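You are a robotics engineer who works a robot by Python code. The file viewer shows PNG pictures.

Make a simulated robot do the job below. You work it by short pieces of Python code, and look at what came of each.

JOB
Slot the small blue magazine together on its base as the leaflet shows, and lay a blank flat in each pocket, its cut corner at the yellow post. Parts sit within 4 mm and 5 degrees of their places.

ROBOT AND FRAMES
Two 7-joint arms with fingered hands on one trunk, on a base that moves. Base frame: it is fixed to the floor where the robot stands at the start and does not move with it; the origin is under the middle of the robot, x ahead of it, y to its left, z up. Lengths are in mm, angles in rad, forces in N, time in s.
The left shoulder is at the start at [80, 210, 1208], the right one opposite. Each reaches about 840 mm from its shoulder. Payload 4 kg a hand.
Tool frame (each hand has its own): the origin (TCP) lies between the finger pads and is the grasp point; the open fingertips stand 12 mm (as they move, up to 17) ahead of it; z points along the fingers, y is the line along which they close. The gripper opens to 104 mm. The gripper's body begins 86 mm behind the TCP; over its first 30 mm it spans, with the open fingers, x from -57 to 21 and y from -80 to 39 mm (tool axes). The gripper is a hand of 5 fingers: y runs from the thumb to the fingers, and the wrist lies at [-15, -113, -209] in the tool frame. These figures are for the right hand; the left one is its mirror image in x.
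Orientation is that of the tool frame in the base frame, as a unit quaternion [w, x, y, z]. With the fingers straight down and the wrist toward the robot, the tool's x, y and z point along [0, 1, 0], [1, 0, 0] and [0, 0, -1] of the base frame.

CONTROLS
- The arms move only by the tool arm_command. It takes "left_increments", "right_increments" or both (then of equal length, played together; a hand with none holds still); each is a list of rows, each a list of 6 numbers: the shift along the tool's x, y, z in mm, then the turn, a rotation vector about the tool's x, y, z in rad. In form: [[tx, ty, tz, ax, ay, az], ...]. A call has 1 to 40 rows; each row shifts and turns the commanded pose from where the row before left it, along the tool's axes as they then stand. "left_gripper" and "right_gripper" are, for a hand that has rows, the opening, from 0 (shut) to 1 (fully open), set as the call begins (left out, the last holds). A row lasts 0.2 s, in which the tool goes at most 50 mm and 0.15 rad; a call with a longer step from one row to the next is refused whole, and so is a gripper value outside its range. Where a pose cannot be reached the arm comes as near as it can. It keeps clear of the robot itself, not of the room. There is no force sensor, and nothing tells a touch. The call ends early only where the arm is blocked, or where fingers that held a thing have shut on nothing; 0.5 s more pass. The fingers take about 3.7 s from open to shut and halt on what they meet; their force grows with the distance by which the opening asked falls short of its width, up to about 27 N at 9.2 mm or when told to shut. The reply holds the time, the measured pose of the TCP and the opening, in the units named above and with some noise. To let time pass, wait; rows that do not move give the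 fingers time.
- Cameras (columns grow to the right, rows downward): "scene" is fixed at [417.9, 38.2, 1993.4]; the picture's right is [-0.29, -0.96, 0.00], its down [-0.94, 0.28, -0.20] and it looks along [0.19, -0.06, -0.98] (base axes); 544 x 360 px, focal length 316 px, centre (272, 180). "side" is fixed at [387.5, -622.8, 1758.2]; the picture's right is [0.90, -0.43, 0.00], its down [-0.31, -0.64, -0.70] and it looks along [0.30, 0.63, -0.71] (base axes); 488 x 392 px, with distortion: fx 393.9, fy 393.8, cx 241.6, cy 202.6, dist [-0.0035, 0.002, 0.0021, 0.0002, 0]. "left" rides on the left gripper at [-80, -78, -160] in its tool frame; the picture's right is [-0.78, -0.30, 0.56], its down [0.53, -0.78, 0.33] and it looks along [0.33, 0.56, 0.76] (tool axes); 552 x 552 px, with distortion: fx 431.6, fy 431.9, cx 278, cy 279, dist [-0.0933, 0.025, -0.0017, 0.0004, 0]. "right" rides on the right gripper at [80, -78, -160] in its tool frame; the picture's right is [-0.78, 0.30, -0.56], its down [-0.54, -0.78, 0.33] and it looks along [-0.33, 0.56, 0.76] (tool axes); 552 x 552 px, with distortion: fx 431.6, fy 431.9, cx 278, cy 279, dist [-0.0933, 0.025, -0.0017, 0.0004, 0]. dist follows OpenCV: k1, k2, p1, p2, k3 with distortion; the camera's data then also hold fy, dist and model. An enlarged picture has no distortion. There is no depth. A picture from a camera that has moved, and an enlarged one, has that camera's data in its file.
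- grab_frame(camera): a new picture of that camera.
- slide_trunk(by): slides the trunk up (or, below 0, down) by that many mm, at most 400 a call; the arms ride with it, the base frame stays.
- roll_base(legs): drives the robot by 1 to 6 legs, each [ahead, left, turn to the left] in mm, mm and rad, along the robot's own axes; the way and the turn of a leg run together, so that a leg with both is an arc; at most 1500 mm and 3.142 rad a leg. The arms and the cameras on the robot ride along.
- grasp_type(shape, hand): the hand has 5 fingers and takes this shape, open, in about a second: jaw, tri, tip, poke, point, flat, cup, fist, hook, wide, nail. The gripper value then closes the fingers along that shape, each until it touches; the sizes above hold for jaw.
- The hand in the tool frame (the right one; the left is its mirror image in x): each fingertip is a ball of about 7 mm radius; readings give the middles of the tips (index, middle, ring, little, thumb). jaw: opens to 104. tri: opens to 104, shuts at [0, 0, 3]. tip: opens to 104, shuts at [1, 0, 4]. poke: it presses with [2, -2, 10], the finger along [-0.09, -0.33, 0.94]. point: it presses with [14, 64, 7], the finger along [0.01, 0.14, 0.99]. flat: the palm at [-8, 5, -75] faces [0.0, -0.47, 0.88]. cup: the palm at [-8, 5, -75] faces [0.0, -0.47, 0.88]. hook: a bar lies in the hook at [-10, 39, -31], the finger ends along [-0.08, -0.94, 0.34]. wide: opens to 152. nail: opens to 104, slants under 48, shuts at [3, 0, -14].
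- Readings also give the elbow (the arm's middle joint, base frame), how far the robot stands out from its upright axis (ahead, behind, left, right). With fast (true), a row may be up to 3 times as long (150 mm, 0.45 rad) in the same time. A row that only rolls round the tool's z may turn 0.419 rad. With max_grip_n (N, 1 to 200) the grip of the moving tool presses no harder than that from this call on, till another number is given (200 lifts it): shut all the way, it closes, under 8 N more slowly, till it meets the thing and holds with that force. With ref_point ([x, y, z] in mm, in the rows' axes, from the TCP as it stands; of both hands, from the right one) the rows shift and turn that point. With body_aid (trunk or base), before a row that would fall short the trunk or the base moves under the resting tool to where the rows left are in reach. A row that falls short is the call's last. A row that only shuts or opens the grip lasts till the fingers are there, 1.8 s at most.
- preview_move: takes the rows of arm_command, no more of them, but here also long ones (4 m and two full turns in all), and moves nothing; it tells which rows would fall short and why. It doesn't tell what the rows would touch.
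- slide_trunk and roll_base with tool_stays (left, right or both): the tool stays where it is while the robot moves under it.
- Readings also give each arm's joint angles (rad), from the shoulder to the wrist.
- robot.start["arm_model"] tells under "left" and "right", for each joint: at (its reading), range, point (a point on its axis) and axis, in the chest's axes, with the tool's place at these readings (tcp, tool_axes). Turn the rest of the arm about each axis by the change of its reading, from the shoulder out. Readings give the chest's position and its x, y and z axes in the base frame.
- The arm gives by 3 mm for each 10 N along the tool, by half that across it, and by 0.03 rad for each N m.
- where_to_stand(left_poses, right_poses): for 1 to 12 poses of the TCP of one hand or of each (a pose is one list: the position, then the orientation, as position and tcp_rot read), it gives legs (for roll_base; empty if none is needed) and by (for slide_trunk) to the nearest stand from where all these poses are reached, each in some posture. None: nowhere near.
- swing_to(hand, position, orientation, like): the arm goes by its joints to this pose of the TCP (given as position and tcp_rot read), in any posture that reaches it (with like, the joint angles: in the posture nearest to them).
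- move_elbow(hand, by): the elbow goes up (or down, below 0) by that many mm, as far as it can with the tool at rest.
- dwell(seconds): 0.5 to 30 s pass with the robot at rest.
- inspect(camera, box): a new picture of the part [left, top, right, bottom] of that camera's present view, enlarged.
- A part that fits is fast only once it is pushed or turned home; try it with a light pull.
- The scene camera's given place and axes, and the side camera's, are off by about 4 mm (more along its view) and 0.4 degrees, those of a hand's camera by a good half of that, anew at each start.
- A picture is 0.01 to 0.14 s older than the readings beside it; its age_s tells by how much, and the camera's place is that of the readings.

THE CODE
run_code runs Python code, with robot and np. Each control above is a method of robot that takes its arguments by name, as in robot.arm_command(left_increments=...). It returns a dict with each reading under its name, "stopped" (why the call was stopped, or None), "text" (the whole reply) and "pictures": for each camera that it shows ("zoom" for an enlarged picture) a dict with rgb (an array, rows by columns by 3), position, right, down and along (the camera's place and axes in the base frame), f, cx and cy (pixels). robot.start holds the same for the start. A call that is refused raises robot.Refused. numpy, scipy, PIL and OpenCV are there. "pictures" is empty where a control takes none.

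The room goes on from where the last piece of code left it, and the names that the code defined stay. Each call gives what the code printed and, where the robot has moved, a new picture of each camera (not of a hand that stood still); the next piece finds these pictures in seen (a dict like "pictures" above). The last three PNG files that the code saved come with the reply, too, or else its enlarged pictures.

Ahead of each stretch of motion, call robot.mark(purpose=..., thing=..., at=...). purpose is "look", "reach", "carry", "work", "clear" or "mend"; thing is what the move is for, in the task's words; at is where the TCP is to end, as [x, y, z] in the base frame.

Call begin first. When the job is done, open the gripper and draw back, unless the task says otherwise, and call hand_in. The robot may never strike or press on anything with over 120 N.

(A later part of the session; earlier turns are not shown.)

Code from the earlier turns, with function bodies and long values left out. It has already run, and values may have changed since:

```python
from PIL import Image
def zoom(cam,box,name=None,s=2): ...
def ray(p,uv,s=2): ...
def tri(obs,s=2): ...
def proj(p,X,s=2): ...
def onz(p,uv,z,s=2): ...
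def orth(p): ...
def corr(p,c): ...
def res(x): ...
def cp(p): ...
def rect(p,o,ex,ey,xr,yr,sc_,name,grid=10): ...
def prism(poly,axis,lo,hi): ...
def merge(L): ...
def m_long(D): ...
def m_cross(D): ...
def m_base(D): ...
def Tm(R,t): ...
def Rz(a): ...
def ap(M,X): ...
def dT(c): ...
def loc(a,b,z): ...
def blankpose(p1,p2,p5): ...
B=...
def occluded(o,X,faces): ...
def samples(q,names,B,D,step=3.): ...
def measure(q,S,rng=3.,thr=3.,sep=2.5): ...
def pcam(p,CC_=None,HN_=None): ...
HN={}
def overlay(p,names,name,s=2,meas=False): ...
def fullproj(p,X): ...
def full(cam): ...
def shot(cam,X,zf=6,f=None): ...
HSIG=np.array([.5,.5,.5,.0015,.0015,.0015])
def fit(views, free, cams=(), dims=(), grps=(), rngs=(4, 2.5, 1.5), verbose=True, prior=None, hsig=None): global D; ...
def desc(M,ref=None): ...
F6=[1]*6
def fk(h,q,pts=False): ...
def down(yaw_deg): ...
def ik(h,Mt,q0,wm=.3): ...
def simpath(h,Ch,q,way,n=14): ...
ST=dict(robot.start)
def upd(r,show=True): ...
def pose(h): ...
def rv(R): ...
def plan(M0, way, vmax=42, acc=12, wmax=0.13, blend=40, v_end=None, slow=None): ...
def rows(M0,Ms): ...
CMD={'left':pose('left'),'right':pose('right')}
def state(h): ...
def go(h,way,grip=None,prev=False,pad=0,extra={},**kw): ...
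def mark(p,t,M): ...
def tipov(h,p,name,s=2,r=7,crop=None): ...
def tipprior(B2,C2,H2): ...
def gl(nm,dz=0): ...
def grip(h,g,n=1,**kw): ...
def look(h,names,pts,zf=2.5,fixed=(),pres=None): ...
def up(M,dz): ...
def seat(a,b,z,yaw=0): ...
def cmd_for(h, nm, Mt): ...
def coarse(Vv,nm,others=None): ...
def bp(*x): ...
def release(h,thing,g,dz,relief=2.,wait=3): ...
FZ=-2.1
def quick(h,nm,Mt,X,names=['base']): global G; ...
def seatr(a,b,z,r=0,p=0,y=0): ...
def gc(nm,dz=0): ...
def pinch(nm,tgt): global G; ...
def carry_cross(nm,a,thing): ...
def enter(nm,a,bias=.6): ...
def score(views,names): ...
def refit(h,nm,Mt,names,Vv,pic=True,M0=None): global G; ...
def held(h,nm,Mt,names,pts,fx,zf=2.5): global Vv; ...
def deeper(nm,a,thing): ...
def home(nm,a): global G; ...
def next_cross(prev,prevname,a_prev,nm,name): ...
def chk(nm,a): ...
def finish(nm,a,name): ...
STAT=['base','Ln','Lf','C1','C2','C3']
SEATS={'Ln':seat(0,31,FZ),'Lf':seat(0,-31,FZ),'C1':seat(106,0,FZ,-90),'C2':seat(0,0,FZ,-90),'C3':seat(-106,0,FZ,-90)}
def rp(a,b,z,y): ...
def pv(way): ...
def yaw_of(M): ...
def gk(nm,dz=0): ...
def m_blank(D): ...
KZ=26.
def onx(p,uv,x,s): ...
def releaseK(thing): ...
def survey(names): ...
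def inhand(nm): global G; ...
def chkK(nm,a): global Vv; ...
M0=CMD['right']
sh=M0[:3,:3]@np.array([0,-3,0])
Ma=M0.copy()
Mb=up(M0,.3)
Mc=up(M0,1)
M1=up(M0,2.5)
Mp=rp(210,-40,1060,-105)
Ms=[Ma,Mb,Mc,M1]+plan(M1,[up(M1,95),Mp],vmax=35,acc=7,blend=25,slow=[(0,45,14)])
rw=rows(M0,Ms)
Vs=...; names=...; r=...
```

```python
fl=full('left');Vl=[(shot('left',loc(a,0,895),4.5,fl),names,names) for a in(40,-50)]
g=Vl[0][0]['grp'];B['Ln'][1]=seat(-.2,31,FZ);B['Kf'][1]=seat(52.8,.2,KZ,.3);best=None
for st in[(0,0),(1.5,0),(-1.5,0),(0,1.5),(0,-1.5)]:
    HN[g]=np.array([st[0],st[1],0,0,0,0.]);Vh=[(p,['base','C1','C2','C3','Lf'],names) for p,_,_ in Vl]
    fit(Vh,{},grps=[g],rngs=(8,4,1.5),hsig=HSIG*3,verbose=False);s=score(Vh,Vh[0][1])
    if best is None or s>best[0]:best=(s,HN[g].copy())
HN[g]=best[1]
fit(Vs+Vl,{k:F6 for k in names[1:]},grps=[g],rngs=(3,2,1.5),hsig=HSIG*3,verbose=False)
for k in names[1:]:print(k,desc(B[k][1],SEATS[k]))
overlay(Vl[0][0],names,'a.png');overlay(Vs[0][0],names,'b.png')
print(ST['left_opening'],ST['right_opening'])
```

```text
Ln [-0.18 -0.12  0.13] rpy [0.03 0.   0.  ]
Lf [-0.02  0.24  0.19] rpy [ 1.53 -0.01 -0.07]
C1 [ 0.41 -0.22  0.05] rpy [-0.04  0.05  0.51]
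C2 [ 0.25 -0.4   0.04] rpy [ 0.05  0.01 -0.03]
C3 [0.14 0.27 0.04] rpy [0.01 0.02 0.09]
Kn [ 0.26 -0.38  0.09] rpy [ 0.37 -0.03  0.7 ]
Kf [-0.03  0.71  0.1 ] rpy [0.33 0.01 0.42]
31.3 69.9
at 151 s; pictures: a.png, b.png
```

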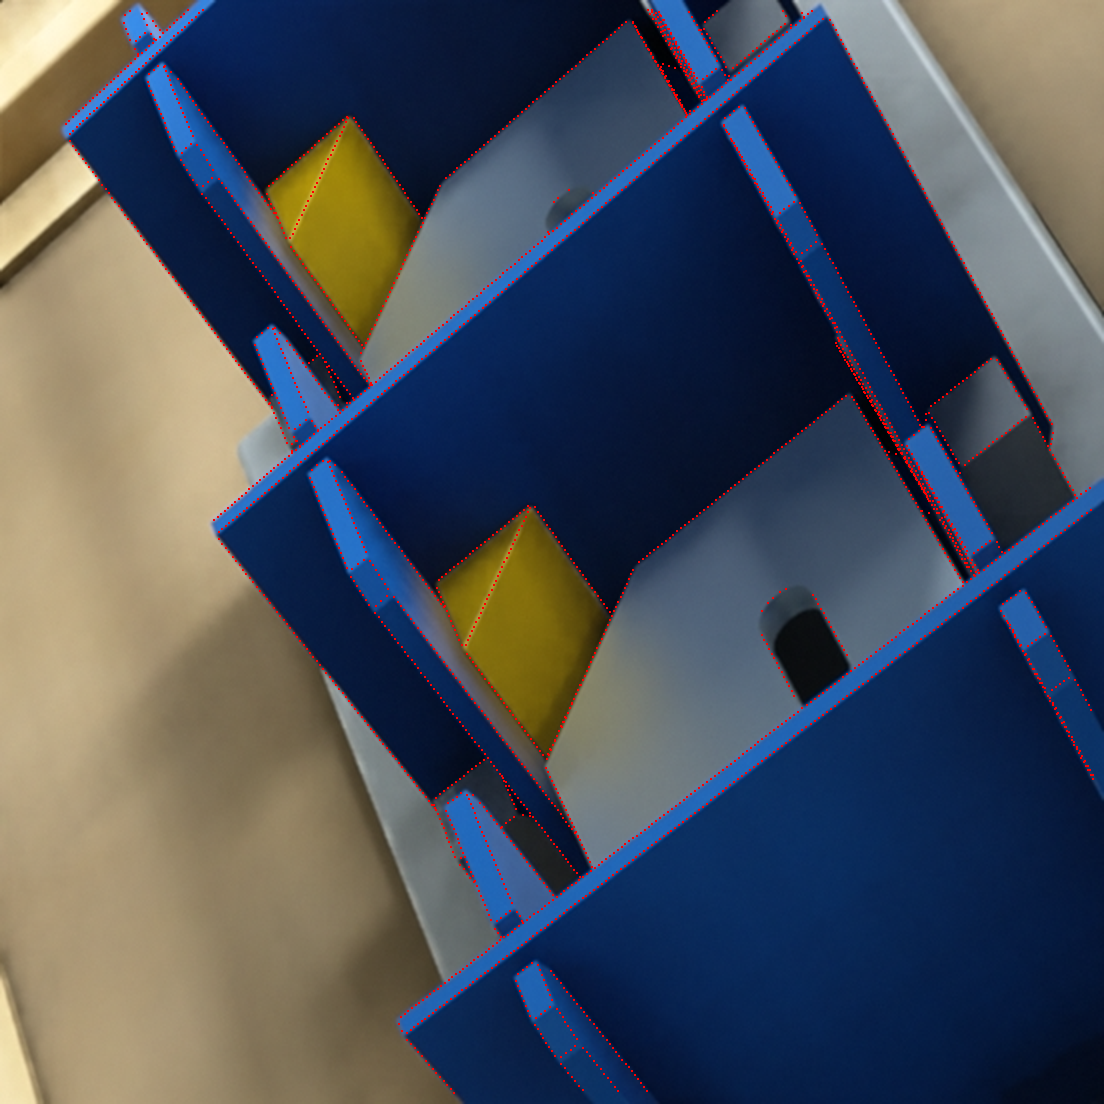

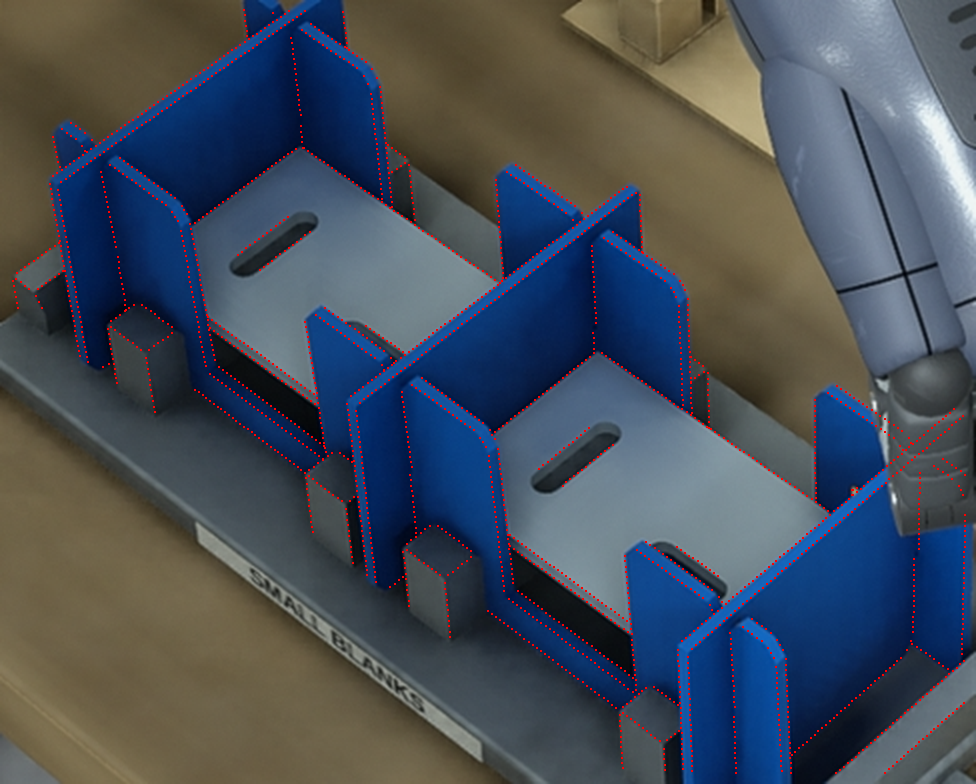

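Request:
hand_in()

```text
Handed in.
```

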